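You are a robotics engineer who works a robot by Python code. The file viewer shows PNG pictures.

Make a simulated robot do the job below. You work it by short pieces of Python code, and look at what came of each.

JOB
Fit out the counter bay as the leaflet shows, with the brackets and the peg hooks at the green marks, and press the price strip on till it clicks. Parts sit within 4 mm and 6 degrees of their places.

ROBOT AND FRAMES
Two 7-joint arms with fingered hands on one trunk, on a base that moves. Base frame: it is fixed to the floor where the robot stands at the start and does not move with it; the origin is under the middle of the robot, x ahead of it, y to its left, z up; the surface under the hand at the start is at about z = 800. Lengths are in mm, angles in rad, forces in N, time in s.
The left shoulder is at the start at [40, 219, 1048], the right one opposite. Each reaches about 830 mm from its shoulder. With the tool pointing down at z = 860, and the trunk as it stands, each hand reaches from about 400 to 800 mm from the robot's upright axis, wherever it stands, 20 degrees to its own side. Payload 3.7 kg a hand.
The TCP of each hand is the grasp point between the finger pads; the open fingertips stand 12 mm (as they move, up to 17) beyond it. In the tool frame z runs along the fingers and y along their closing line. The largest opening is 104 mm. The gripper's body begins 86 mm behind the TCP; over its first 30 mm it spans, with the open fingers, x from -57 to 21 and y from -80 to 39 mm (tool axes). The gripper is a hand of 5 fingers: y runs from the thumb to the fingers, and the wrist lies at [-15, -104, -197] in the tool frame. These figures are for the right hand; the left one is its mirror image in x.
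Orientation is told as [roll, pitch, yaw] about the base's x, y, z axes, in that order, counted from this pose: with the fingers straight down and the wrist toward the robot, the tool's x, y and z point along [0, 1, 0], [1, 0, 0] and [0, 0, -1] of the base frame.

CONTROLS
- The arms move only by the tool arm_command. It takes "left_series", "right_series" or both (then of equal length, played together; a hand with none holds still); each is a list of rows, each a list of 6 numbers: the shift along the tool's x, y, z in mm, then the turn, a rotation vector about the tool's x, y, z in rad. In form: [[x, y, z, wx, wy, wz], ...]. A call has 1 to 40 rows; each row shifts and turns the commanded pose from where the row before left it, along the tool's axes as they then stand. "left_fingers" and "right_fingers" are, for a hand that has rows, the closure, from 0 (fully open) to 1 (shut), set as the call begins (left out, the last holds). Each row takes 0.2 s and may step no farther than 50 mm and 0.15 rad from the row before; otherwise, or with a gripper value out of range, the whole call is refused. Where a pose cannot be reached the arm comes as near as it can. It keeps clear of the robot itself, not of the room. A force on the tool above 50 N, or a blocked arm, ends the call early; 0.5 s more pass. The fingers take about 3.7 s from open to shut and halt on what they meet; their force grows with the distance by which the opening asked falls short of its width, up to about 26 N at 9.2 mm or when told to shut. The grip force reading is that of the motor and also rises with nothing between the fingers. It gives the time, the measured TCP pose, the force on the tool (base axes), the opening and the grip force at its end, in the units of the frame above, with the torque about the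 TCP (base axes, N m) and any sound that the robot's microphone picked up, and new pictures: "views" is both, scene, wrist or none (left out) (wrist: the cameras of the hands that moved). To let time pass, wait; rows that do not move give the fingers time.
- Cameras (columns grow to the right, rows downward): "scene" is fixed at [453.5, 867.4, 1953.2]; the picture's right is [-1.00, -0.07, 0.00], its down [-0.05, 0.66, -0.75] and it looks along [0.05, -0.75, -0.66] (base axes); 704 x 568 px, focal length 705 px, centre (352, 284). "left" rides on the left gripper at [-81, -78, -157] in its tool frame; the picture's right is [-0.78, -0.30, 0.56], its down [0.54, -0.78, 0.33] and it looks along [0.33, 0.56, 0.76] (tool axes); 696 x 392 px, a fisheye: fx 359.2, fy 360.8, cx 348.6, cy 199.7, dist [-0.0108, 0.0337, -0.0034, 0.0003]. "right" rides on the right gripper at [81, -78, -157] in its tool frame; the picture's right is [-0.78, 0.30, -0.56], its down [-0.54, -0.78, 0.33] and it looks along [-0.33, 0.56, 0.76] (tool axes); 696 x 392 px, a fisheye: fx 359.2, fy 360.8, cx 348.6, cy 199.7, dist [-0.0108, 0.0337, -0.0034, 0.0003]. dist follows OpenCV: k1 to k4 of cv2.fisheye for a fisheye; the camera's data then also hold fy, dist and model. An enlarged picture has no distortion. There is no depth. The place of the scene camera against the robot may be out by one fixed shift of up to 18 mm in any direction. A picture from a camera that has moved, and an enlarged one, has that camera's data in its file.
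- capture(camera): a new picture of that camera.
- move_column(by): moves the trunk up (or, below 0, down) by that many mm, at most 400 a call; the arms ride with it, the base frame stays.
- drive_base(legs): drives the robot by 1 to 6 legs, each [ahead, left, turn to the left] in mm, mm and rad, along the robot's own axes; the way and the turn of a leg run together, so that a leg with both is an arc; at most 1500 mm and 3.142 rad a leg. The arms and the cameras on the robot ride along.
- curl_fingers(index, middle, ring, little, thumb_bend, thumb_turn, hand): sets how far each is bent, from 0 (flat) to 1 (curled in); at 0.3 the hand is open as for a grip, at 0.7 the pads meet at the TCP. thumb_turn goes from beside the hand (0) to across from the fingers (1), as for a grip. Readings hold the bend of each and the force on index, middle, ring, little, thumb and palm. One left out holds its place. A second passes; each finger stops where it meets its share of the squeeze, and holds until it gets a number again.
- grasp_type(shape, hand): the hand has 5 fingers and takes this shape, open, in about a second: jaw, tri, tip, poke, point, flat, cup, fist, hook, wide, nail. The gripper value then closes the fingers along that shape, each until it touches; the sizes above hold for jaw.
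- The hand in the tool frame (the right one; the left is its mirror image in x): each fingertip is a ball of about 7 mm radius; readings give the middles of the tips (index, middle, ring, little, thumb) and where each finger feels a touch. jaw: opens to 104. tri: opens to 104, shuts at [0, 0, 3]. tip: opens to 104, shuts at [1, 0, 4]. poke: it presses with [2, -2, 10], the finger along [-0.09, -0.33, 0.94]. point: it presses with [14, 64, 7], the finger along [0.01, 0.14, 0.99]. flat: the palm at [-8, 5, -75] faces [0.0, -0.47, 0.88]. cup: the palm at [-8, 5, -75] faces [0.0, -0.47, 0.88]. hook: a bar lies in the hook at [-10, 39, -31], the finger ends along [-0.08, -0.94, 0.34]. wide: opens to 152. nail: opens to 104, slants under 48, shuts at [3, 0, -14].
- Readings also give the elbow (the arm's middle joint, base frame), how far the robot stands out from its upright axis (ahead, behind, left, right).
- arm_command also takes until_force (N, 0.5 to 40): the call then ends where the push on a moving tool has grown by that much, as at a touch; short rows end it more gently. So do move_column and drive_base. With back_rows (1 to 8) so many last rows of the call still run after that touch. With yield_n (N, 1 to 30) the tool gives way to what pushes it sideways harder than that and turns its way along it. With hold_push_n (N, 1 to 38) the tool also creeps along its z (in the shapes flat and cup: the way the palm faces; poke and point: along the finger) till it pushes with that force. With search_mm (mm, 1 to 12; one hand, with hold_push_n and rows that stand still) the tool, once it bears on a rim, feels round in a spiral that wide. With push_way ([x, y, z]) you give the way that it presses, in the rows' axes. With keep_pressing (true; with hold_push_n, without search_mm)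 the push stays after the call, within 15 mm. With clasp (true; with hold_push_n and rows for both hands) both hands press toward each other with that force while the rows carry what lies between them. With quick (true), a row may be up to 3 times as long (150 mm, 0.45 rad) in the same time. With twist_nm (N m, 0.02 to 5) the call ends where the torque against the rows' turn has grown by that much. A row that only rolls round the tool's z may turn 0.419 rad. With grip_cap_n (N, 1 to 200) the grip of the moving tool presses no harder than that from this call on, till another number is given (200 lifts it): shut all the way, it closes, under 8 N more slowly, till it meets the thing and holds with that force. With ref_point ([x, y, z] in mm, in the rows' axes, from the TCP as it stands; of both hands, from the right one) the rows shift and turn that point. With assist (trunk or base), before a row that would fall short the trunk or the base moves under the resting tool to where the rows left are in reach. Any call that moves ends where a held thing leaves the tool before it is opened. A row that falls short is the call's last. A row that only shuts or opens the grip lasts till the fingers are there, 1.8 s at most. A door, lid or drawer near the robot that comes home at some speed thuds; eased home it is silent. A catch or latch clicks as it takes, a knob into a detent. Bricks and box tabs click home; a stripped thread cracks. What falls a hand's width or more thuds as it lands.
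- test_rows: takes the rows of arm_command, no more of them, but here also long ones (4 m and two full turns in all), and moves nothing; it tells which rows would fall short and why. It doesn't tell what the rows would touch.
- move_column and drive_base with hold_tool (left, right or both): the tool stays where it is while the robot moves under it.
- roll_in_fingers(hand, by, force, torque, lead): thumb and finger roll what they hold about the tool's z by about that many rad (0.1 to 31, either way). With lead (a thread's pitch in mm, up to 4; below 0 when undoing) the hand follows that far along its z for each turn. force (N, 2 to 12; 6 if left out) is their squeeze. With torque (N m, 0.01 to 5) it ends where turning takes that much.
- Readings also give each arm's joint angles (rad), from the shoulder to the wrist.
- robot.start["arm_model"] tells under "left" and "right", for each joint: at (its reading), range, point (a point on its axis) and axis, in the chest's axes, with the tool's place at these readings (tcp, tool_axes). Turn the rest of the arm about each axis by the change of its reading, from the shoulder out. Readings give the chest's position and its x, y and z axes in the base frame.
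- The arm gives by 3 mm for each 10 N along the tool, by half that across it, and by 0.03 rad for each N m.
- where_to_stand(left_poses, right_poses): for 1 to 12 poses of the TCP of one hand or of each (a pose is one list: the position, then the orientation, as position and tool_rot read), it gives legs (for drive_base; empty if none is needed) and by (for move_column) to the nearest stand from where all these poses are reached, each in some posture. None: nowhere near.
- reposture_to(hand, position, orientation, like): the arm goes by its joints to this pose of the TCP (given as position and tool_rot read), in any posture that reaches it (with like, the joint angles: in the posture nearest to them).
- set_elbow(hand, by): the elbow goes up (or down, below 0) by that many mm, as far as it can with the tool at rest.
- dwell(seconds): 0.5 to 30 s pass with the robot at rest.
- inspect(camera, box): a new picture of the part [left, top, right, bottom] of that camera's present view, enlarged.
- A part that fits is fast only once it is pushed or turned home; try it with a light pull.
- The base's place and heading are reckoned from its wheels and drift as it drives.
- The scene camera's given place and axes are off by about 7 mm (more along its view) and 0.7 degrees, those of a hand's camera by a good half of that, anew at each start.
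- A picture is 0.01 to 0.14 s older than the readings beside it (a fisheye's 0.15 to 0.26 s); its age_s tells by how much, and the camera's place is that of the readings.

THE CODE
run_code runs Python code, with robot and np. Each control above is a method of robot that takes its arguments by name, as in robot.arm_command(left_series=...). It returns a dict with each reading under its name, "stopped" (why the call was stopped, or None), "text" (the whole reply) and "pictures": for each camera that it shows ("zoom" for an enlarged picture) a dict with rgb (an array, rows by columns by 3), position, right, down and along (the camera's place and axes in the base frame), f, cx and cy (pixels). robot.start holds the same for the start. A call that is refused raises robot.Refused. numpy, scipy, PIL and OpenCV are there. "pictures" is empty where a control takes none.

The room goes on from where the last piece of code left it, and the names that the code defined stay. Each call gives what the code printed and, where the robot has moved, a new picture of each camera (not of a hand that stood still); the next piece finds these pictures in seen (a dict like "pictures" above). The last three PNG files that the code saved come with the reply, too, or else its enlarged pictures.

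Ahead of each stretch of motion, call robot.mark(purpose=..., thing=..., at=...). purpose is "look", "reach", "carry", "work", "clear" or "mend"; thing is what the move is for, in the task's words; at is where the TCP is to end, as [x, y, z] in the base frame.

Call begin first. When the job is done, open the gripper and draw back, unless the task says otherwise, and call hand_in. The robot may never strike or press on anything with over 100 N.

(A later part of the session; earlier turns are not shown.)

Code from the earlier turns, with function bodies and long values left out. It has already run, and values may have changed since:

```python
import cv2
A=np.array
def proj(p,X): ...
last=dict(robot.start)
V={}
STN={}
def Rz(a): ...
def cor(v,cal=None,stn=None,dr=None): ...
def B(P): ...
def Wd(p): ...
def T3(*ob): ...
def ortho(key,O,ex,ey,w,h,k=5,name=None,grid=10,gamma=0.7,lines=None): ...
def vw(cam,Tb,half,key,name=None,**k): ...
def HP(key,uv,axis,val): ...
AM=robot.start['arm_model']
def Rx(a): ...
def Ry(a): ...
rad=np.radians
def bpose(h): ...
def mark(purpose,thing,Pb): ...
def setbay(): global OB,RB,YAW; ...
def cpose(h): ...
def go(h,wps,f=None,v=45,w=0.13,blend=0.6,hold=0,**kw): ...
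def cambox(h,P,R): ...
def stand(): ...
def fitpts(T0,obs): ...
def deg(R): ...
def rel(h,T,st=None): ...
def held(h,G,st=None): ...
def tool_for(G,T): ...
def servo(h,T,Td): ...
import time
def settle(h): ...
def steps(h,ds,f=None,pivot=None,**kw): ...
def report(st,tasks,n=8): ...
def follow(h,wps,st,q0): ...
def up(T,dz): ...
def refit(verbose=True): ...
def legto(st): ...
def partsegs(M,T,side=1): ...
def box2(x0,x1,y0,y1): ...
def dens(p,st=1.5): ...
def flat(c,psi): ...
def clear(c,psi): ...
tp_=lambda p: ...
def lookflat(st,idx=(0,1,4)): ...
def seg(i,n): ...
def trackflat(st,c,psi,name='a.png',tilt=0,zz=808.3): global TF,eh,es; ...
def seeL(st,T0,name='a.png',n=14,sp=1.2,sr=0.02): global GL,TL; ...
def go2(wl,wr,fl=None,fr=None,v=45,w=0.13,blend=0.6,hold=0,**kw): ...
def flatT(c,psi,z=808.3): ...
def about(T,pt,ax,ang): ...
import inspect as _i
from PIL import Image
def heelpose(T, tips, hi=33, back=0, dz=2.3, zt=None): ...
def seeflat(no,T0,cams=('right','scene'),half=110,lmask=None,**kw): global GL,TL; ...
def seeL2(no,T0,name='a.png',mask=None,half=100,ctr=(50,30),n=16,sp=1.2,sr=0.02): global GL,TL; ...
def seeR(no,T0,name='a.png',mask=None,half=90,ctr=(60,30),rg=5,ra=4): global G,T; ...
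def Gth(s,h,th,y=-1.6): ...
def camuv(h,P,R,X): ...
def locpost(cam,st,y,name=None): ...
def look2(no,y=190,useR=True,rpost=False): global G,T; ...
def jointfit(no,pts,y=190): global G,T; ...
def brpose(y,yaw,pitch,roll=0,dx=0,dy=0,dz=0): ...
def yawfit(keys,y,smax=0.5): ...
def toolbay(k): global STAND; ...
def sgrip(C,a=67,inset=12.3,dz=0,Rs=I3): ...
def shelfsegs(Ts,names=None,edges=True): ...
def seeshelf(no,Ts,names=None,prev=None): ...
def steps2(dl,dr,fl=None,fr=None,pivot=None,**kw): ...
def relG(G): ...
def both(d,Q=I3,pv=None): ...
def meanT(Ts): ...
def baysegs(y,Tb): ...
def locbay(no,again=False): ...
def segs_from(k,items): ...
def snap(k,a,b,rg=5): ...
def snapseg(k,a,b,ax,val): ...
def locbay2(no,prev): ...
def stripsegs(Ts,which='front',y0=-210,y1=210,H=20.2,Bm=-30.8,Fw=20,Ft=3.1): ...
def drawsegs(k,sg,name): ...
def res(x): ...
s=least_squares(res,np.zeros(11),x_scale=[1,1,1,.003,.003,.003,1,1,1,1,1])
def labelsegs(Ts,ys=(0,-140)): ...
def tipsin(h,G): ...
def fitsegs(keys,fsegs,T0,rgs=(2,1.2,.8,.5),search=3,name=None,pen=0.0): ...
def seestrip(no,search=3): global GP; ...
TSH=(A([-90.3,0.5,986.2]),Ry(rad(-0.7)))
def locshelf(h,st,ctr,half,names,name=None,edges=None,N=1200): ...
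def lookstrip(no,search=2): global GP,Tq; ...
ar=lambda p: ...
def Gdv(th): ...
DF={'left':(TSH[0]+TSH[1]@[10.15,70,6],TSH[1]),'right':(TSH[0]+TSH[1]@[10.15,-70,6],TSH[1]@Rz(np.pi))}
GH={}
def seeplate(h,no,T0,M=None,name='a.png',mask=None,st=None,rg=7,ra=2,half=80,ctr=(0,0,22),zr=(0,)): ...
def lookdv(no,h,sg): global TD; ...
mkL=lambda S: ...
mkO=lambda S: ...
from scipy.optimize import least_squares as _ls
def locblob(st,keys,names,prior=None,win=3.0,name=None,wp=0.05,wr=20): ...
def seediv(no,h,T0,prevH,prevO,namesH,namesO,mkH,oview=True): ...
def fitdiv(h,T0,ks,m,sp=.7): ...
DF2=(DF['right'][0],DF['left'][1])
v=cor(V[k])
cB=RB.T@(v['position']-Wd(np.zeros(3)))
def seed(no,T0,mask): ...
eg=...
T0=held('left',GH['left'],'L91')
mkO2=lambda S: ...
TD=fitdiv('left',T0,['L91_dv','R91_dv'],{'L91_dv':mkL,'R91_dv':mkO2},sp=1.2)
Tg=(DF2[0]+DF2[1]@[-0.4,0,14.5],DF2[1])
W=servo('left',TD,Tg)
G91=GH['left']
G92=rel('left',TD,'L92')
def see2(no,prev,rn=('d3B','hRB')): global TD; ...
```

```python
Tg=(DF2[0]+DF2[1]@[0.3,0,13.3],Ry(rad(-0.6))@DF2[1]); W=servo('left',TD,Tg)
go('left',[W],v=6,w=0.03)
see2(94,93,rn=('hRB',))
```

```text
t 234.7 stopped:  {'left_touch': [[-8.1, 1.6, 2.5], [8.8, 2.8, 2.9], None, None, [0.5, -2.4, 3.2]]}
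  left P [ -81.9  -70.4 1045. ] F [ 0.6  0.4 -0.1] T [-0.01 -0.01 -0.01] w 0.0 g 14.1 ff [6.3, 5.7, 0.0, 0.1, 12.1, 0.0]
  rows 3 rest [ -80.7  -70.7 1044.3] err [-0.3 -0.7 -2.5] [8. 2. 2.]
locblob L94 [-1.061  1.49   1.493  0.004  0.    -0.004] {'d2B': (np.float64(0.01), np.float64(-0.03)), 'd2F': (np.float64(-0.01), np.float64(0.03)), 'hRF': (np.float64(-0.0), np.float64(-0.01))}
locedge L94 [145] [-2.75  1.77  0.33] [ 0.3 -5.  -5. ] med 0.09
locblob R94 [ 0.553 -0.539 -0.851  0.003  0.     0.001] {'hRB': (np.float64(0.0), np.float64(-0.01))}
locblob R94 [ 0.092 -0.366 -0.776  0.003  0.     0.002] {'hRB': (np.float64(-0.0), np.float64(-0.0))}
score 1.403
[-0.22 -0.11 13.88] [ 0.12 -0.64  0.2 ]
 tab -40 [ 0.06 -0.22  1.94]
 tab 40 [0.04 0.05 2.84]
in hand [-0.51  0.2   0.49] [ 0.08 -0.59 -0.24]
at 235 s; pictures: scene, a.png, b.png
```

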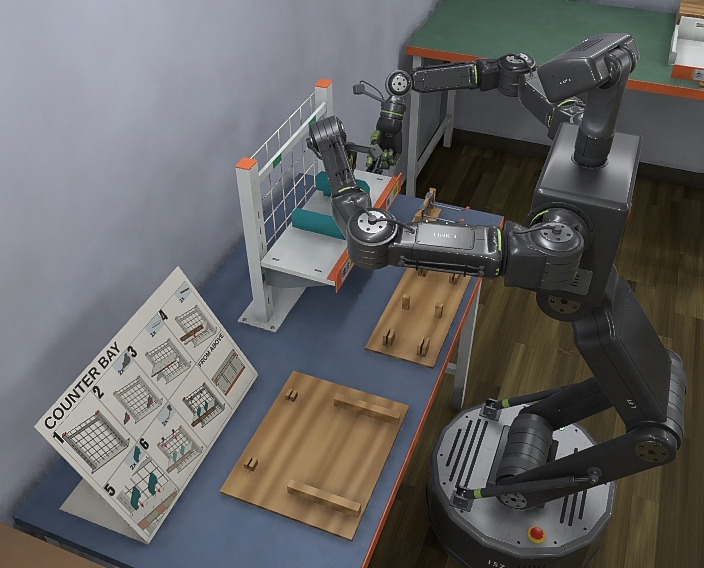

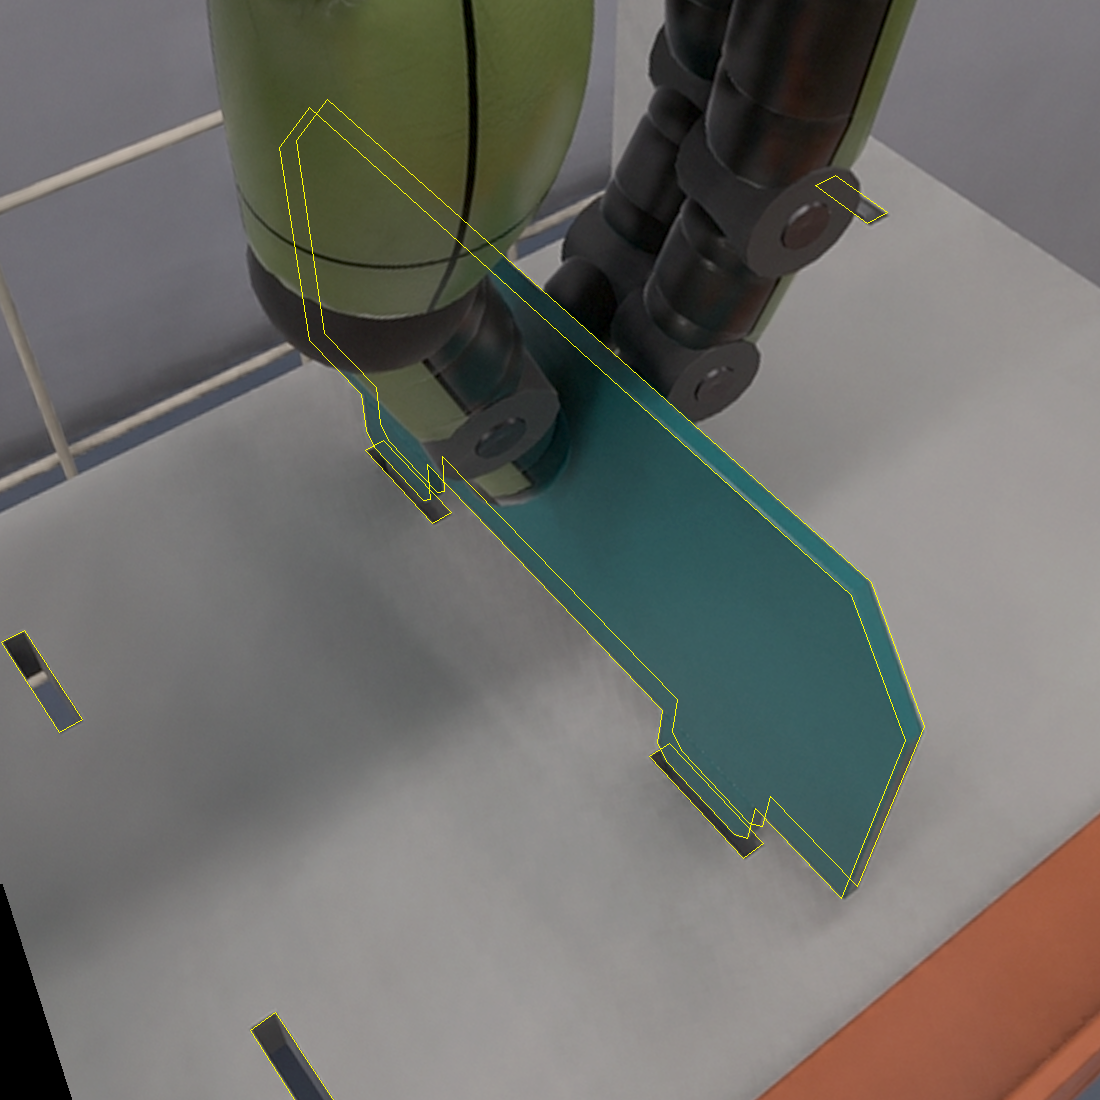

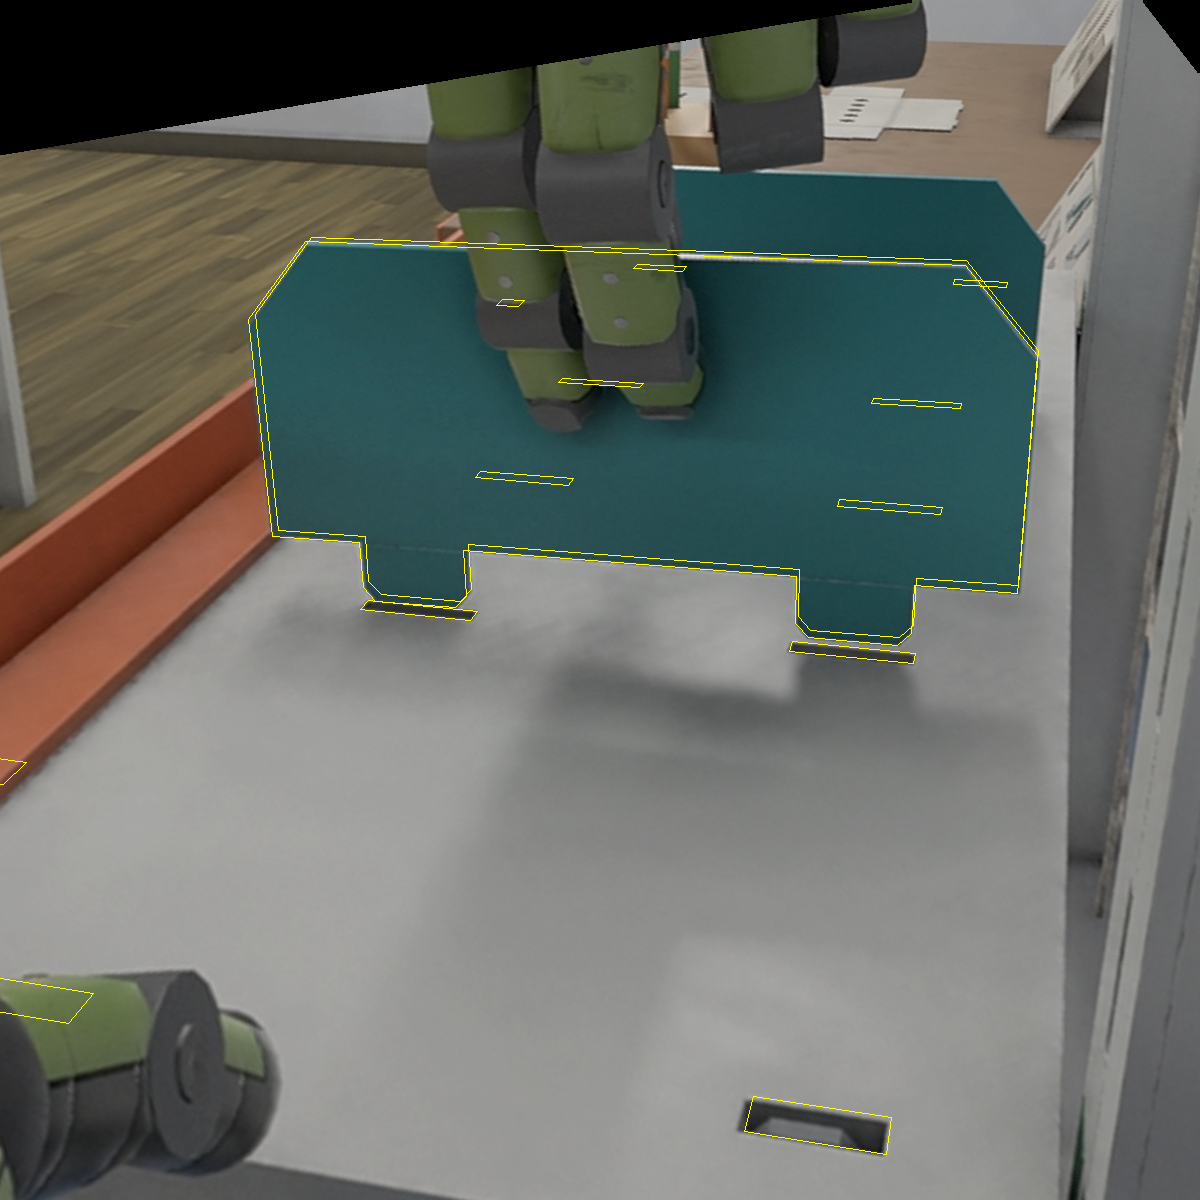

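```python
mark('work','second divider',cpose('left')[0]+[0,0,-17])
r=steps('left',[[0,0,-1.3]]*4+[[0.03,0,-2.4]]*5,until_force=3.5)
settle('left'); vw('right',DF2[0]+[0,-20,10],100,'R95_dv','b.png',N=1000); vw('left',DF2[0]+[0,0,20],80,'L95_dv','a.png',N=1000)
```

```text
t 237.3 stopped: stopped in row 9 (left hand): the force on the tool changed by as much as was asked; the commanded pose now li {'left_touch': [[-8.2, -0.1, 3.2], [8.5, 2.1, 3.0], None, None, [0.7, -2.3, 3.6]]}
  left P [ -80.2  -70.2 1031.3] F [-0.3  0.1  1.2] T [ 0.    0.02 -0.02] w 0.0 g 14.1 ff [6.4, 5.9, 0.1, 0.0, 12.6, 0.0]
  rest [ -78.8  -70.4 1030.3] cmd [ -80.2  -70.  1030.3]
at 237 s; pictures: scene, left, b.png, a.png
```

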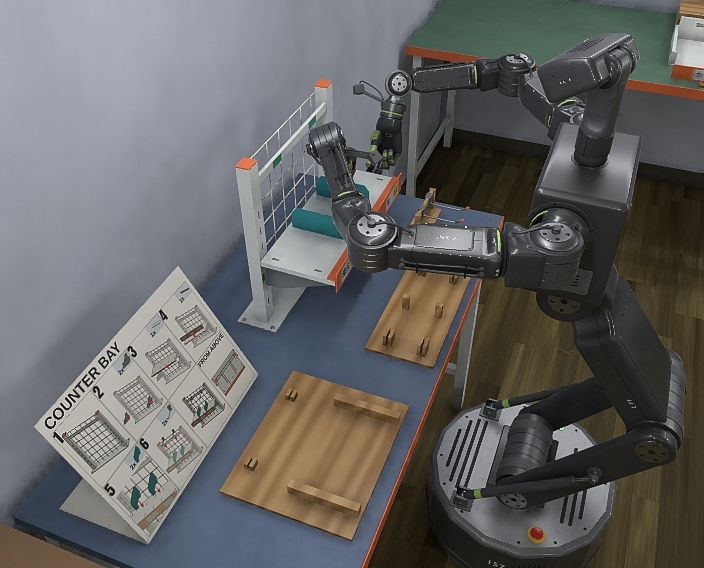

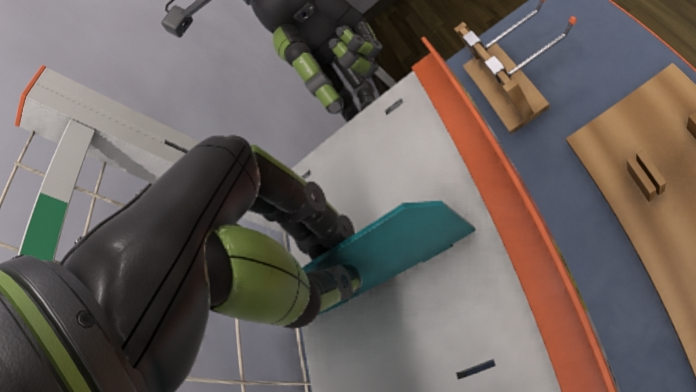

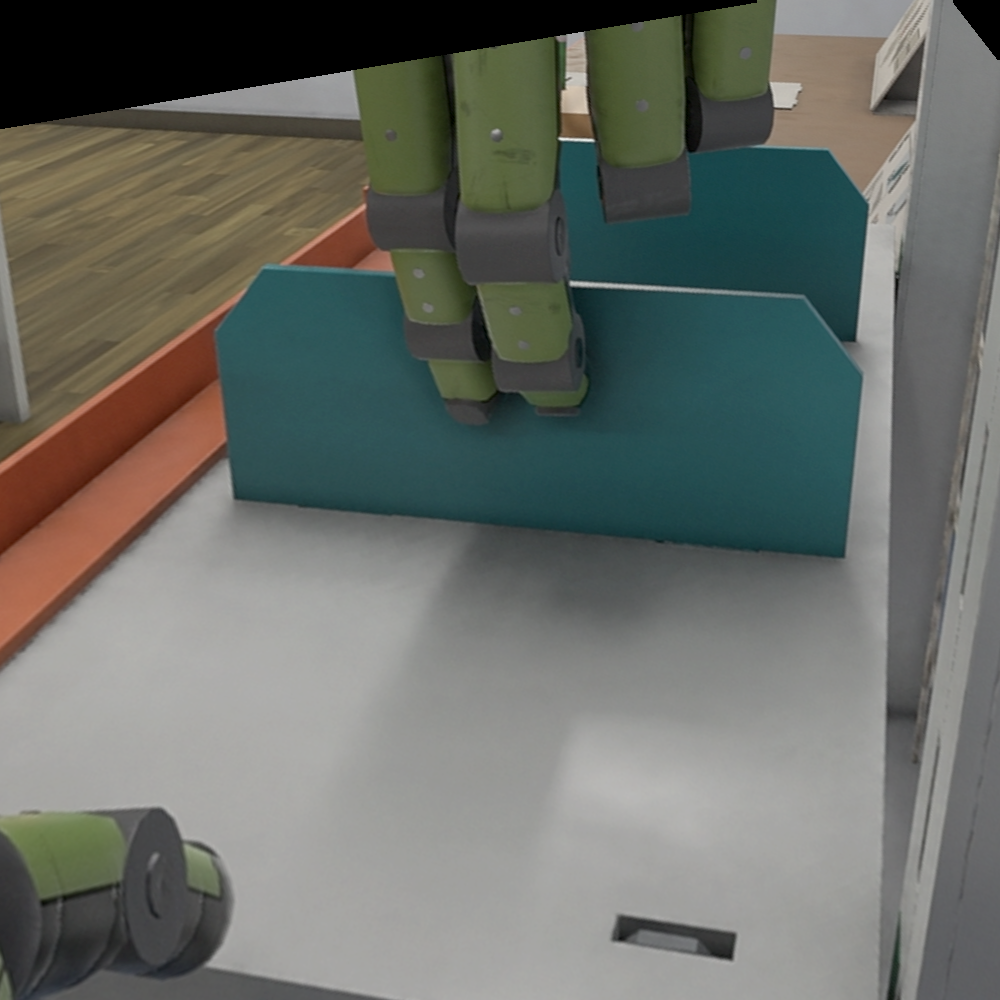

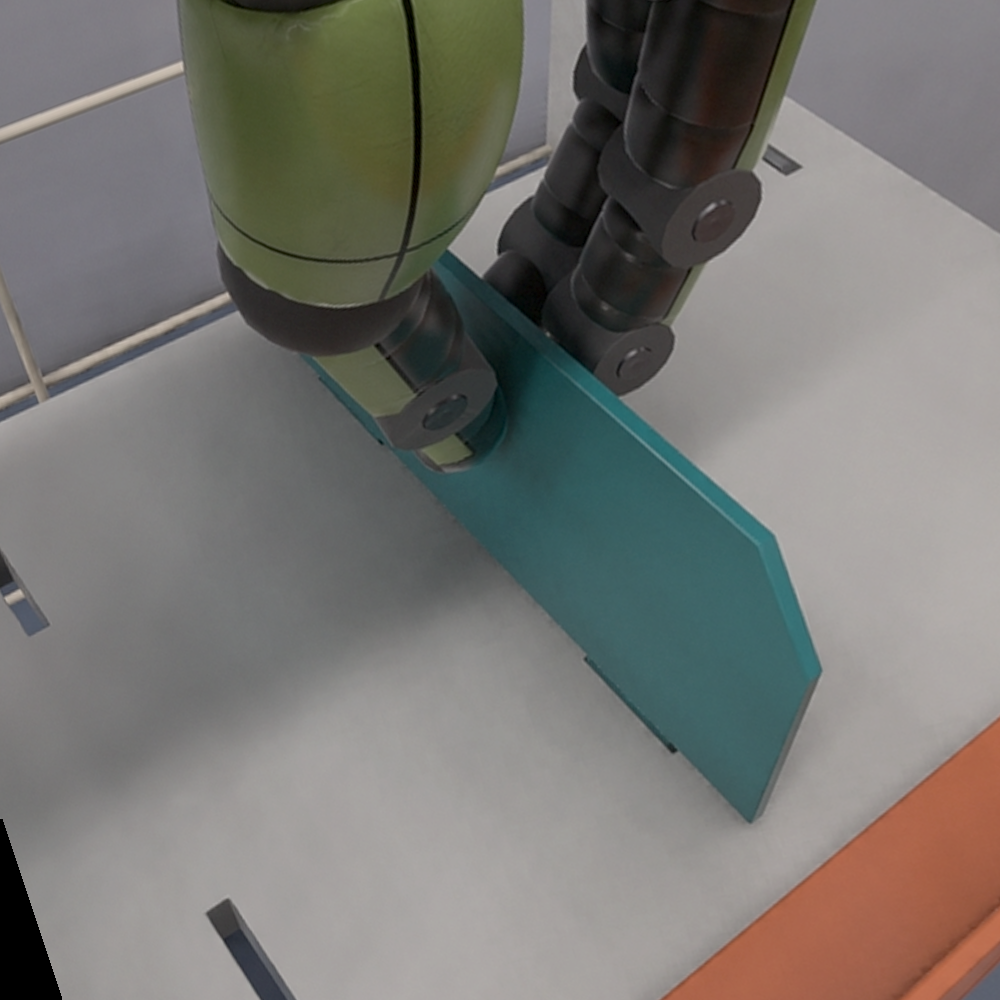

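```python
STN['L95']=STN['L94'].copy(); STN['L95'][3:]=[0.003,0,-0.003]; STN['L95'][:3]=[-1.1,1,1]
vw('left',[-265,-315,850],90,'L95_hk','a.png',N=1200)
Image.fromarray(V['L84_hk']['rgb']).save('b.png')
vw('left',[5,-140,1175],60,'L95_bar','c.png',N=1000)
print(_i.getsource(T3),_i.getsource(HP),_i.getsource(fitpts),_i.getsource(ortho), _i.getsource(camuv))
```

```text
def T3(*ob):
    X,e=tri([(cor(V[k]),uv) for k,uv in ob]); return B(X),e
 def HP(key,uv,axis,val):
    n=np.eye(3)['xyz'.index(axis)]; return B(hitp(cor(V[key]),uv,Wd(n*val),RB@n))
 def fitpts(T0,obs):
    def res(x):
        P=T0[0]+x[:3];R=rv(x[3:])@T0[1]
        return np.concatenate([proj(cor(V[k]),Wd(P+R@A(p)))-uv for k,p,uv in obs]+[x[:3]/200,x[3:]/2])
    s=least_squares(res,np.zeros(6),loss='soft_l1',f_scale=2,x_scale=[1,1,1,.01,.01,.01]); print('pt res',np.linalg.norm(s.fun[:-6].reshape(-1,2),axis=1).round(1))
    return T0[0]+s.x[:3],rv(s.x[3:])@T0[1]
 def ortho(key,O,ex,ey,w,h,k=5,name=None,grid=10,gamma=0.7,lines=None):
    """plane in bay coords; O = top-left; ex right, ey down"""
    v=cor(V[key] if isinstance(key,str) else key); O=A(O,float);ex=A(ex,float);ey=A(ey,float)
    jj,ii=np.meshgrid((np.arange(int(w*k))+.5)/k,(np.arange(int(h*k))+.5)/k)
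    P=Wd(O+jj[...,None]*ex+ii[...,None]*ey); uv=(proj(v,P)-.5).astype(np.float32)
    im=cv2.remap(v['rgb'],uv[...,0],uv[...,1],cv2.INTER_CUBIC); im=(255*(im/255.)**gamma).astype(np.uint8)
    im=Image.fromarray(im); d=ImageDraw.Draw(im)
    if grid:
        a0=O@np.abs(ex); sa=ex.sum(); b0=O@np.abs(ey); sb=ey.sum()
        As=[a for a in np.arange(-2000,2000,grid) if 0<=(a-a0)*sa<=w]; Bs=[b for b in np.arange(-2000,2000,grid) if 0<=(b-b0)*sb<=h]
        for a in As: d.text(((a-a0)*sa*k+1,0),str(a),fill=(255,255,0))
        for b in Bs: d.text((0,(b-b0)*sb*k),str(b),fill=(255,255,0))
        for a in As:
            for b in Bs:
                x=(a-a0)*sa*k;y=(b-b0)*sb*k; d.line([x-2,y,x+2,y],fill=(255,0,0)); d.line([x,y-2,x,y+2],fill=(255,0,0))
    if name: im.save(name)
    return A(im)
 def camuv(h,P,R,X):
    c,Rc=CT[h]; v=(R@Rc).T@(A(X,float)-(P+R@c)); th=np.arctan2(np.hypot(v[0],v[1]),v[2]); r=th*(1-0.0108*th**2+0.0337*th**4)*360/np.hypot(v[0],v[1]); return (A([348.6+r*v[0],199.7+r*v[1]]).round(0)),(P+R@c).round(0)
at 237 s; pictures: a.png, b.png, c.png
```

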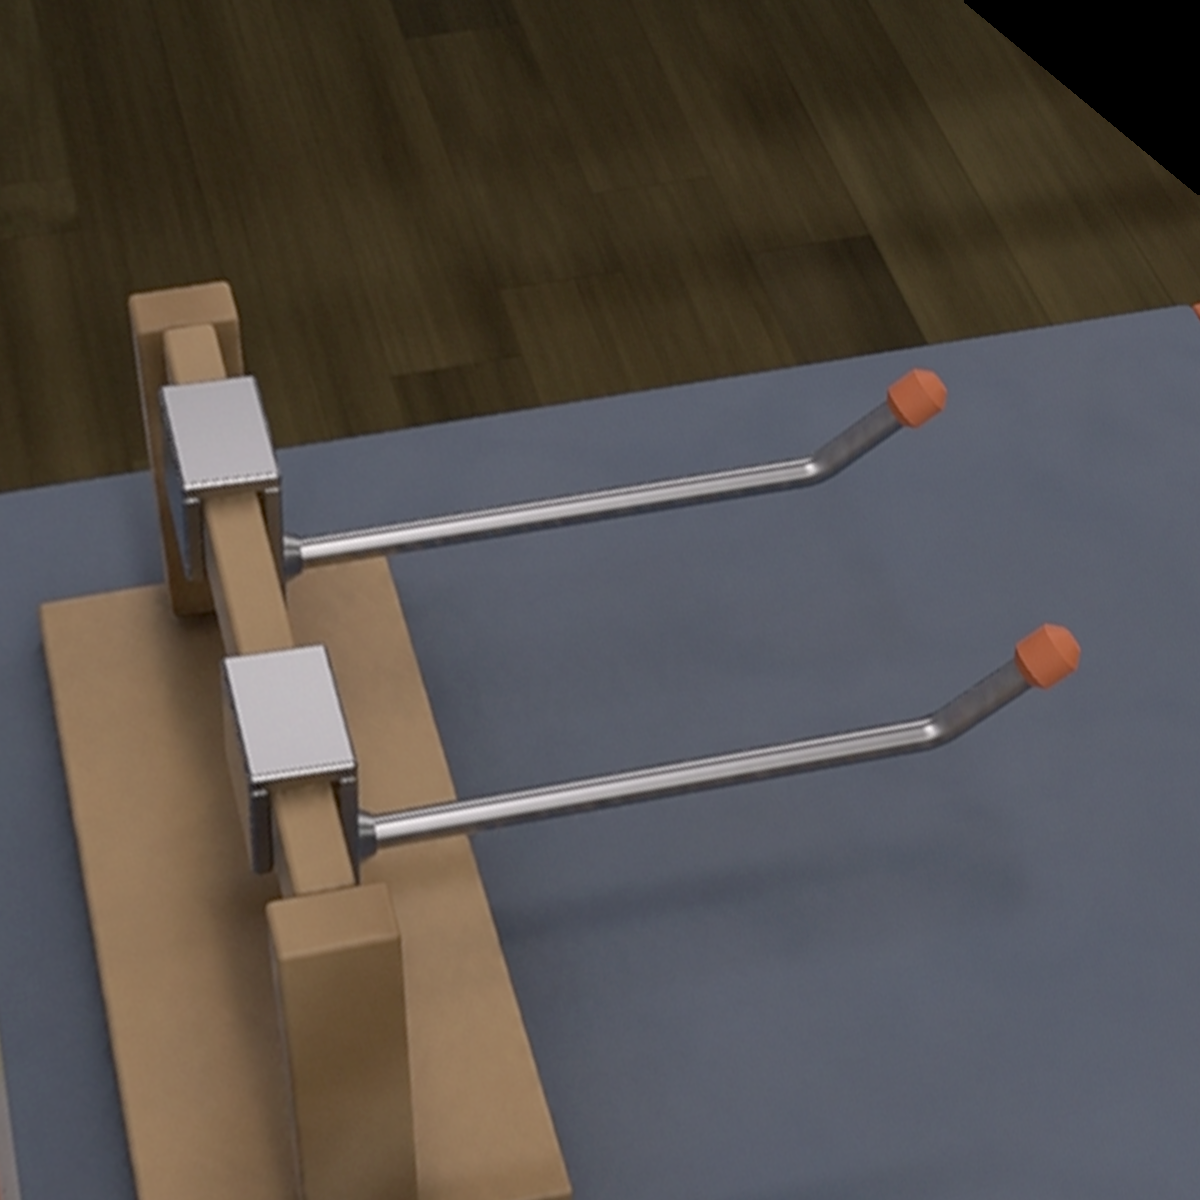

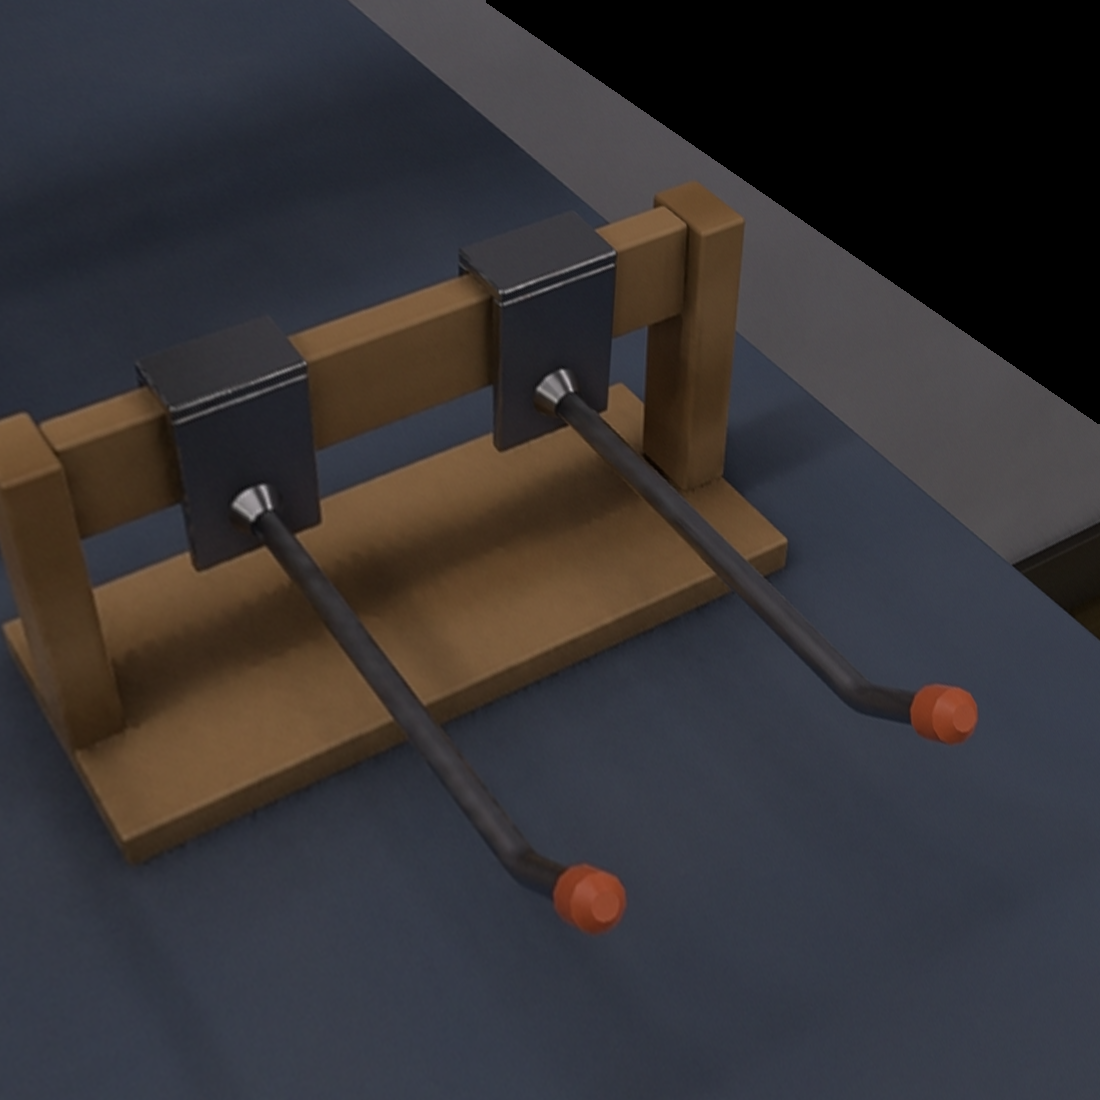

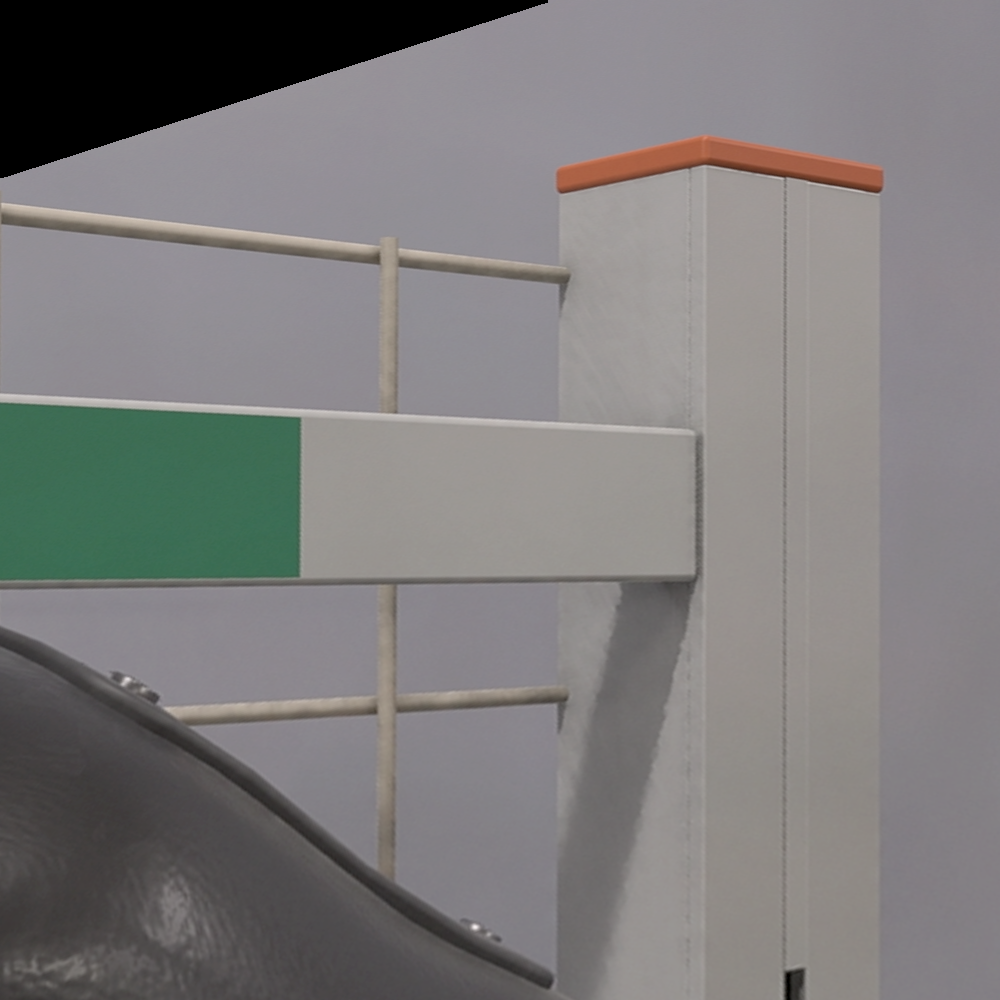

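```python
OB={'L95_hk':[dict(bl=(251,777),fl=(355,762),fr=(325,645),br=(223,658),lip=(256,872),cone=(377,832),bend=(935,731),tip=(1048,656)),
              dict(bl=(185,486),fl=(279,474),fr=(254,377),br=(162,388),lip=(188,578),cone=(301,553),bend=(818,469),tip=(917,398))],
    'L84_hk':[dict(bl=(136,361),fl=(172,412),fr=(306,363),br=(268,315),dl=(199,572),dr=(322,522),cone=(262,515),bend=(521,862),tip=(590,898)),
              dict(bl=(459,250),fl=(501,293),fr=(615,252),br=(575,211),dl=(502,451),dr=(607,410),cone=(566,402),bend=(858,694),tip=(944,713))],
    'L88_hk':[dict(bl=(103,516),fl=(177,580),fr=(321,476),br=(249,418),dl=(222,741),dr=(351,642),cone=(296,668),bend=(766,1057),tip=(894,1108)),
              dict(bl=(453,279),fl=(527,330),dl=(530,500),cone=(605,430))]}
def hkpts(g):
    d,w,h,hb,zr,xc,xb,zb,xt,zt=g
    return dict(bl=[d,w/2,0],fl=[0,w/2,0],fr=[0,-w/2,0],br=[d,-w/2,0],dl=[0,w/2,-h],dr=[0,-w/2,-h],lip=[d,w/2,-hb],lipr=[d,-w/2,-hb],cone=[xc,0,zr],bend=[xb,0,zb],tip=[xt,0,zt])
S0_={s:STN.get(s,np.zeros(6)).copy() for s in('L95','L84','L88')}
def res(x):
    P=hkpts(x[:10]); r=[]
    for j,(k,o) in enumerate(OB.items()):
        STN[k[:3]]=S0_[k[:3]]+x[18+6*j:24+6*j]; v=cor(V[k]); r+=list(x[18+6*j:21+6*j]/2)+list(x[21+6*j:24+6*j]/.004)
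        for i in(0,1):
            R=Rz(x[16])@Ry(x[17])
            for n,uv in o[i].items(): r+=list((proj(v,Wd(x[10+3*i:13+3*i]+R@A(P[n])))-uv)/1.5)
    return A(r)
x0=np.r_[14,24,38,18,-26,-3,-90,-26,-105,-15,-227,-290,871,-227,-340,871,0,0,np.zeros(18)]
s=_ls(res,x0,loss='soft_l1'); r=res(s.x); print(np.abs(r).max(),r.std()); print(s.x[:10].round(2),s.x[10:16].round(1),np.degrees(s.x[16:18]).round(2),s.x[18:].round(4))
HG=s.x[:10].copy(); HKP=[(s.x[10+3*i:13+3*i].copy(),Rz(s.x[16])@Ry(s.x[17])) for i in(0,1)]
# rail depth & gaps from the top view
zt=HKP[0][0][2]
for n,uv,z in [('rail back',(240,650),zt-2),('rail front',(294,644),zt-2),('lip in',(271,795),zt-2.5),('plate in',(340,783),zt-2.5),('post',(268,903),zt),('post',(387,882),zt),('post',(401,935),zt),('post2',(129,296),zt),('post2',(238,318),zt)]: print(n,HP('L95_hk',uv,'z',z).round(1))
print('rod dia',np.linalg.norm(A([500,818])-A([479,846]))/V['L88_hk']['f']*np.linalg.norm(cor(V['L88_hk'])['position']-Wd(HKP[0][0]+[-42,0,-26])))
for uv in[(0,394),(0,588),(300,417),(300,577),(697,430),(697,581),(705,430)]: print(uv,HP('L95_bar',uv,'x',1.1).round(1))
```

```text
Traceback (most recent call last):
  File "code171", line 20, in <module>
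    s=_ls(res,x0,loss='soft_l1'); r=res(s.x); print(np.abs(r).max(),r.std()); print(s.x[:10].round(2),s.x[10:16].round(1),np.degrees(s.x[16:18]).round(2),s.x[18:].round(4))
  File "code171", line 17, in res
    for n,uv in o[i].items(): r+=list((proj(v,Wd(x[10+3*i:13+3*i]+R@A(P[n])))-uv)/1.5)
                                              ~~^^^^^^^^^^^^^^^^^^^^^^^^^^^^
  File "code10", line 10, in Wd
    def Wd(p): return A(p,float)@RB.T+OB
                      ~~~~~~~~~~~~~~~^~~
TypeError: unsupported operand type(s) for +: 'float' and 'dict'
at 237 s; pictures: none, as the robot has not moved
```

```python
HOB=OB; OB=v['position']-RB@cB; print(OB, v.get('st'))
for s_ in S0_: STN[s_]=S0_[s_].copy()
print(bpose('left')[0].round(1),'expect -78.8 -70.4 1030.3; cmd',cpose('left')[0].round(1),'expect -80.2 -70 1030.3')
```

```text
[ 676.36  -496.626    0.958] L88
[ -78.8  -70.4 1030.3] expect -78.8 -70.4 1030.3; cmd [ -80.2  -70.  1030.3] expect -80.2 -70 1030.3
at 237 s; pictures: none, as the robot has not moved
```

```python
def res_h(x):
    P=hkpts(x[:10]); r=[]
    for j,(k,o) in enumerate(HOB.items()):
        STN[k[:3]]=S0_[k[:3]]+x[18+6*j:24+6*j]; v=cor(V[k]); r+=list(x[18+6*j:21+6*j]/2)+list(x[21+6*j:24+6*j]/.004)
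        for i in(0,1):
            R=Rz(x[16])@Ry(x[17])
            for n,uv in o[i].items(): r+=list((proj(v,Wd(x[10+3*i:13+3*i]+R@A(P[n])))-uv)/1.5)
    return A(r)
s=_ls(res_h,x0,loss='soft_l1'); r=res_h(s.x); print(np.abs(r).max(),r.std()); print(s.x[:10].round(2),s.x[10:16].round(1),np.degrees(s.x[16:18]).round(2),s.x[18:].round(4))
HKG=s.x[:10].copy(); HKP=[(s.x[10+3*i:13+3*i].copy(),Rz(s.x[16])@Ry(s.x[17])) for i in(0,1)]
zt=HKP[0][0][2]
for n,uv,z in [('rail back',(240,650),zt-2),('rail front',(294,644),zt-2),('lip in',(271,795),zt-2.5),('plate in',(340,783),zt-2.5),('post',(268,903),zt),('post',(387,882),zt),('post',(401,935),zt),('post2',(129,296),zt),('post2',(238,318),zt)]: print(n,HP('L95_hk',uv,'z',z).round(1))
print('rod dia',np.linalg.norm(A([500,810])-A([479,840]))/V['L88_hk']['f']*np.linalg.norm(cor(V['L88_hk'])['position']-Wd(HKP[0][0]+[-42,0,-26])))
for uv in[(0,394),(0,588),(300,417),(300,577),(697,430),(697,581),(705,430)]: print(uv,HP('L95_bar',uv,'x',1.1).round(1))
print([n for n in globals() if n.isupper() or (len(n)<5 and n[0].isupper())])
```

```text
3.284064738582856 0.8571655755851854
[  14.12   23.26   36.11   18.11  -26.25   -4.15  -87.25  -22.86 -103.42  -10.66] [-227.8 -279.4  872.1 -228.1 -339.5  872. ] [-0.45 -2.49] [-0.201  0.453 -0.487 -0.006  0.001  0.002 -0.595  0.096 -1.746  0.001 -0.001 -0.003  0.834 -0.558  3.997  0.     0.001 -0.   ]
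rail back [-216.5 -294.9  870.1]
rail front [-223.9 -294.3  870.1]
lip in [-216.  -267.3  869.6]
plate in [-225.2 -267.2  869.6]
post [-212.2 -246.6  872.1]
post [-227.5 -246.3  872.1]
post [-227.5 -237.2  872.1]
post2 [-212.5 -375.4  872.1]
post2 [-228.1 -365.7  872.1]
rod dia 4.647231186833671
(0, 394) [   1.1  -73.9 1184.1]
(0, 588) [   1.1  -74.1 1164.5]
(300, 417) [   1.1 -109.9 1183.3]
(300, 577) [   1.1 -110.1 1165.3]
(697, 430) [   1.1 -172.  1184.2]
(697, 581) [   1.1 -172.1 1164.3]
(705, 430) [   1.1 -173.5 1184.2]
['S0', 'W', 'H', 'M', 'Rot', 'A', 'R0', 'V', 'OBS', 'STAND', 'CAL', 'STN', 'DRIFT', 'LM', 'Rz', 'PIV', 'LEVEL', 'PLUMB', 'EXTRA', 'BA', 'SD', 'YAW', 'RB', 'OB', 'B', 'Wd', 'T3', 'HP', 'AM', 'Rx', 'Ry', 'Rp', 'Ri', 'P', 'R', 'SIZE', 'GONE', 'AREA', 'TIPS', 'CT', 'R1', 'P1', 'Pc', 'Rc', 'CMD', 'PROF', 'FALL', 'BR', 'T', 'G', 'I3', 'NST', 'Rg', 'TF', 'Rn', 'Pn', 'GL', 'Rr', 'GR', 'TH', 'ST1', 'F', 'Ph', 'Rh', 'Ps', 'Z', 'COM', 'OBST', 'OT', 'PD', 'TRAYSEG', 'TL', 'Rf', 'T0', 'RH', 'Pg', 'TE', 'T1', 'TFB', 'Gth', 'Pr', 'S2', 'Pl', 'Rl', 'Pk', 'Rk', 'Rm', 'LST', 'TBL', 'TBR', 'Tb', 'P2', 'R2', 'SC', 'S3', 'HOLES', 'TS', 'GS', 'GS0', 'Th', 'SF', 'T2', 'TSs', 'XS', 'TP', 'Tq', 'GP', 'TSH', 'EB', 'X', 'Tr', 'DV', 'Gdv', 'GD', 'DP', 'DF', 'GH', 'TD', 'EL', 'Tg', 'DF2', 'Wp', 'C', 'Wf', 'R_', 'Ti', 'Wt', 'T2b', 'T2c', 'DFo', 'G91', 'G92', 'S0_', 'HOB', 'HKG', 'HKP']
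at 237 s; pictures: none, as the robot has not moved
```

```python
print(stand(),last['trunk travel left (down, up)'],last['stands out'],HP('L95_hk',(1195,305),'z',800.7).round(0))
def rodpt(x): return A([x,0,HKG[4]+(x-HKG[5])*(HKG[7]-HKG[4])/(HKG[6]-HKG[5])])
RODA=np.arctan2(HKG[7]-HKG[4],HKG[5]-HKG[6])
def hkG(h,roll,tilt,xg=-35):
    sg=1 if h=='left' else -1
    R=Ry(RODA)@Rx(-sg*rad(roll))@A([[sg,0,0],[0,-sg,0],[0,0,-1.]]).T@Ry(sg*rad(tilt))
    P=rodpt(xg)-R@[0,-1.0,3.0]
    return (-R.T@P,R.T)
HF={s:(A([-1.5,s*90,1186.7]),Ry(rad(1))) for s in(1,-1)}
Wx=tool_for(hkG('right',30,8),HF[1]); print(Wx[0],Wx[0]+Wx[1]@[-15,-104,-197]); Wx=tool_for(hkG('left',30,8),HF[1]); print(Wx[0],Wx[0]+Wx[1]@[15,-104,-197])
st0=A(stand())
for h,i,s_ in[('right',1,1),('right',0,-1),('left',0,1),('right',1,-1)]:
  for dz in(0,55):
    o_=[]
    for roll in(0,15,30,45):
        G_=hkG(h,roll,8); a=tool_for(G_,HKP[i]); b=tool_for(G_,HF[s_])
        o=follow(h,[(A([-270,a[0][1],1050]),a[1]),up(a,30),a,up(a,120),(A([-230,b[0][1]-50,1150]),b[1]),up(b,24),b],st0+[0,0,0,dz],last[h+'_joint angles'])
        o_.append('r%d: e%.3f '%(roll,max(x[0] for x in o))+' '.join('%.2f'%x[1] for x in o))
    print(h,i,s_,dz,' | '.join(o_))
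```

```text
(np.float64(-630.0894307710133), np.float64(-18.19487797077963), np.float64(-0.012788294866247305), np.float64(1169.8423517618126)) [-409.0, 62.0] [608.0, 337.0, 367.0, 524.0] [-417. -415.  801.]
[ -37.169   89.381 1165.412] [ -42.805  -99.271 1284.697]
[ -37.169   90.619 1165.412] [ -42.805  279.271 1284.697]
right 1 1 0 r0: e2.935 0.00 0.00 0.00 0.00 0.00 0.00 0.00 | r15: e2.772 0.00 0.00 0.00 0.00 0.00 0.00 0.00 | r30: e2.127 0.00 0.00 0.00 0.00 0.00 0.00 0.00 | r45: e0.185 0.00 0.35 0.32 0.35 0.50 0.42 0.43
right 1 1 55 r0: e2.762 0.00 0.00 0.00 0.00 0.00 0.00 0.00 | r15: e2.398 0.00 0.00 0.00 0.00 0.00 0.00 0.00 | r30: e2.078 0.00 0.00 0.00 0.00 0.00 0.00 0.00 | r45: e0.000 0.33 0.28 0.27 0.35 0.49 0.43 0.43
right 0 -1 0 r0: e2.670 0.00 0.00 0.00 0.00 0.00 0.00 0.00 | r15: e2.379 0.00 0.00 0.00 0.00 0.00 0.00 0.00 | r30: e2.342 0.00 0.00 0.00 0.00 0.00 0.00 0.00 | r45: e0.000 0.51 0.42 0.42 0.47 0.56 0.56 0.57
right 0 -1 55 r0: e3.639 0.00 0.00 0.00 0.00 0.00 0.00 0.00 | r15: e2.744 0.00 0.00 0.00 0.00 0.00 0.00 0.00 | r30: e1.986 0.00 0.00 0.00 0.00 0.00 0.00 0.00 | r45: e0.000 0.47 0.40 0.39 0.46 0.55 0.58 0.59
left 0 1 0 r0: e0.000 0.19 0.21 0.20 0.20 0.55 0.31 0.36 | r15: e0.000 0.34 0.36 0.36 0.35 0.59 0.39 0.42 | r30: e0.000 0.45 0.47 0.47 0.46 0.52 0.48 0.49 | r45: e0.001 0.51 0.53 0.51 0.55 0.48 0.57 0.56
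left 0 1 55 r0: e0.000 0.20 0.20 0.19 0.20 0.58 0.40 0.44 | r15: e0.000 0.35 0.35 0.34 0.35 0.52 0.46 0.49 | r30: e0.000 0.46 0.46 0.44 0.46 0.48 0.54 0.55 | r45: e0.000 0.52 0.48 0.45 0.55 0.41 0.85 0.89
right 1 -1 0 r0: e2.759 0.00 0.00 0.00 0.00 0.00 0.00 0.00 | r15: e2.650 0.00 0.00 0.00 0.00 0.00 0.00 0.00 | r30: e2.198 0.00 0.00 0.00 0.00 0.00 0.00 0.00 | r45: e0.185 0.00 0.35 0.32 0.35 0.56 0.56 0.57
right 1 -1 55 r0: e2.611 0.00 0.00 0.00 0.00 0.00 0.00 0.00 | r15: e2.422 0.00 0.00 0.00 0.00 0.00 0.00 0.00 | r30: e2.370 0.00 0.00 0.00 0.00 0.00 0.00 0.00 | r45: e0.000 0.33 0.28 0.27 0.35 0.55 0.58 0.59
at 237 s; pictures: none, as the robot has not moved
```

```python
def hkG2(phi,tilt,xg=-30,yaw=0):
    R=Ry(RODA)@Rx(rad(phi))@A([[1,0,0],[0,-1,0],[0,0,-1.]]).T@Ry(rad(tilt))@Rz(rad(yaw))
    P=rodpt(xg)-R@[0,-1.0,3.0]
    return (-R.T@P,R.T)
print(A(last['right_joint angles']).round(2),A(AM['right']['range']).round(2).tolist(), B(last['right_elbow']).round(0)); print(bpose('right'))
for i,s_ in[(1,1),(0,-1)]:
  for dz in(0,55):
   for tilt in(0,7):
    o_=[]
    for phi in(30,45,60):
        G_=hkG2(phi,tilt); a=tool_for(G_,HKP[i]); b=tool_for(G_,HF[s_])
        o=follow('right',[(A([-240,a[0][1],960]),a[1]),up(a,30),a,up(a,120),(A([-230,b[0][1]-50,1150]),b[1]),up(b,24),b],st0+[0,0,0,dz],last['right_joint angles'])
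        o_.append('p%d: e%.3f '%(phi,max(x[0] for x in o))+' '.join('%.2f'%x[1] for x in o))
    print(i,s_,dz,tilt,' | '.join(o_))
print((b[0]+b[1]@[-15,-104,-197]).round(0),cambox('right',*b).min(0).round(0),cambox('right',*b).max(0).round(0))
```

```text
[ 1.65  0.9  -1.73  1.36  2.12 -1.24  1.9 ] [[-1.15, 2.97], [-0.4, 2.57], [-2.57, 2.57], [0.03, 2.51], [-2.86, 2.86], [-2.01, 2.01], [-3.0, 3.0]] [-389. -481. 1187.]
(array([ -88.584, -228.797,  988.542]), array([[ 0.999,  0.039,  0.019],
       [-0.003, -0.385,  0.923],
       [ 0.044, -0.922, -0.385]]))
1 1 0 0 p30: e0.252 0.36 0.44 0.47 0.28 0.25 0.00 0.10 | p45: e0.133 0.51 0.54 0.58 0.45 0.19 0.13 0.01 | p60: e0.063 0.63 0.68 0.72 0.61 0.14 0.00 0.16
1 1 0 7 p30: e0.215 0.39 0.36 0.39 0.33 0.15 0.00 0.09 | p45: e0.076 0.48 0.46 0.49 0.42 0.08 0.00 0.11 | p60: e0.030 0.59 0.60 0.64 0.54 0.02 0.22 0.29
1 1 55 0 p30: e0.205 0.48 0.50 0.55 0.38 0.18 0.00 0.09 | p45: e0.081 0.58 0.61 0.66 0.52 0.12 0.12 0.00 | p60: e0.002 0.72 0.76 0.82 0.65 0.07 0.15 0.23
1 1 55 7 p30: e0.217 0.40 0.42 0.47 0.33 0.08 0.08 0.00 | p45: e0.086 0.50 0.53 0.58 0.43 0.00 0.00 0.04 | p60: e0.112 0.63 0.68 0.74 0.56 0.00 0.35 0.37
0 -1 0 0 p30: e0.036 0.38 0.39 0.42 0.28 0.27 0.00 0.01 | p45: e0.001 0.47 0.45 0.48 0.41 0.32 0.08 0.15 | p60: e0.000 0.56 0.56 0.60 0.50 0.37 0.22 0.27
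0 -1 0 7 p30: e0.000 0.33 0.30 0.31 0.27 0.25 0.12 0.17 | p45: e0.000 0.38 0.36 0.40 0.32 0.22 0.24 0.29 | p60: e0.000 0.47 0.47 0.51 0.41 0.23 0.35 0.39
0 -1 55 0 p30: e0.000 0.43 0.43 0.44 0.33 0.29 0.11 0.15 | p45: e0.000 0.49 0.52 0.57 0.42 0.31 0.23 0.27 | p60: e0.000 0.59 0.64 0.69 0.52 0.37 0.32 0.36
0 -1 55 7 p30: e0.000 0.34 0.31 0.33 0.27 0.15 0.24 0.27 | p45: e0.000 0.40 0.43 0.48 0.33 0.16 0.34 0.38 | p60: e0.000 0.50 0.55 0.61 0.43 0.23 0.43 0.47
[ -60. -209. 1352.] [  17. -226. 1306.] [  62. -178. 1347.]
at 237 s; pictures: none, as the robot has not moved
```

```python
hm=np.zeros((392,696),np.uint8); cv2.fillPoly(hm,[A([(0,250),(60,255),(105,208),(195,132),(250,125),(335,168),(375,235),(378,310),(300,338),(220,328),(192,392),(0,392)],np.int32)],1)
def visL(P,R,pts,mg=12):
    for X_ in pts:
        (u,v_),c=camuv('left',P,R,X_)
        if not(mg<u<696-mg and mg<v_<392-mg) or hm[int(v_),int(u)]: return False
    return True
ptsb=[[x,y,z] for x in(0,-40) for y in(125,-125) for z in(1145,1215)]
C=cpose('left'); cand=[]
for P_ in[(-200,240,1130),(-230,240,1120),(-180,260,1150),(-240,200,1100),(-160,240,1130),(-200,240,1080)]:
  for yaw in range(0,91,10):
    for pit in range(0,51,10):
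      for rol in(0,10,20,30):
        R_=Ry(-rad(pit))@Rz(rad(yaw))@Rx(-rad(rol))@C[1]
        if visL(A(P_,float),R_,ptsb): cand.append((round(np.linalg.norm(deg(R_@C[1].T))),P_,yaw,pit,rol,camuv('left',A(P_,float),R_,[0,90,1175])))
for c in sorted(cand,key=lambda c:c[0])[:20]: print(c)
```

```text
(53, (-180, 260, 1150), 40, 10, 30, (array([370., 138.]), array([-363.,  300., 1199.])))
(57, (-180, 260, 1150), 40, 20, 30, (array([389., 157.]), array([-368.,  300., 1166.])))
(57, (-160, 240, 1130), 40, 20, 30, (array([370., 151.]), array([-348.,  280., 1146.])))
(61, (-180, 260, 1150), 30, 50, 10, (array([387., 162.]), array([-367.,  298., 1119.])))
(63, (-180, 260, 1150), 40, 30, 30, (array([410., 174.]), array([-368.,  300., 1133.])))
(63, (-160, 240, 1130), 40, 30, 30, (array([389., 169.]), array([-348.,  280., 1113.])))
(64, (-180, 260, 1150), 40, 40, 20, (array([410., 160.]), array([-369.,  288., 1125.])))
(65, (-230, 240, 1120), 50, 20, 30, (array([379., 144.]), array([-422.,  250., 1135.])))
(65, (-180, 260, 1150), 30, 50, 20, (array([409., 190.]), array([-358.,  316., 1098.])))
(67, (-230, 240, 1120), 40, 50, 10, (array([384., 166.]), array([-420.,  253., 1085.])))
(69, (-200, 240, 1130), 40, 40, 30, (array([408., 202.]), array([-382.,  280., 1081.])))
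(69, (-180, 260, 1150), 40, 40, 30, (array([432., 190.]), array([-362.,  300., 1101.])))
(69, (-160, 240, 1130), 40, 40, 30, (array([409., 185.]), array([-342.,  280., 1081.])))
(70, (-200, 240, 1130), 50, 30, 30, (array([412., 163.]), array([-392.,  250., 1111.])))
(70, (-230, 240, 1120), 50, 30, 30, (array([403., 167.]), array([-422.,  250., 1101.])))
(70, (-180, 260, 1150), 30, 50, 30, (array([429., 221.]), array([-345.,  329., 1077.])))
(70, (-180, 260, 1150), 50, 30, 30, (array([438., 154.]), array([-372.,  270., 1131.])))
(71, (-200, 240, 1130), 40, 50, 20, (array([412., 188.]), array([-382.,  268., 1073.])))
(71, (-230, 240, 1120), 40, 50, 20, (array([406., 196.]), array([-412.,  268., 1063.])))
(71, (-230, 240, 1120), 50, 40, 20, (array([405., 157.]), array([-421.,  240., 1094.])))
at 237 s; pictures: none, as the robot has not moved
```

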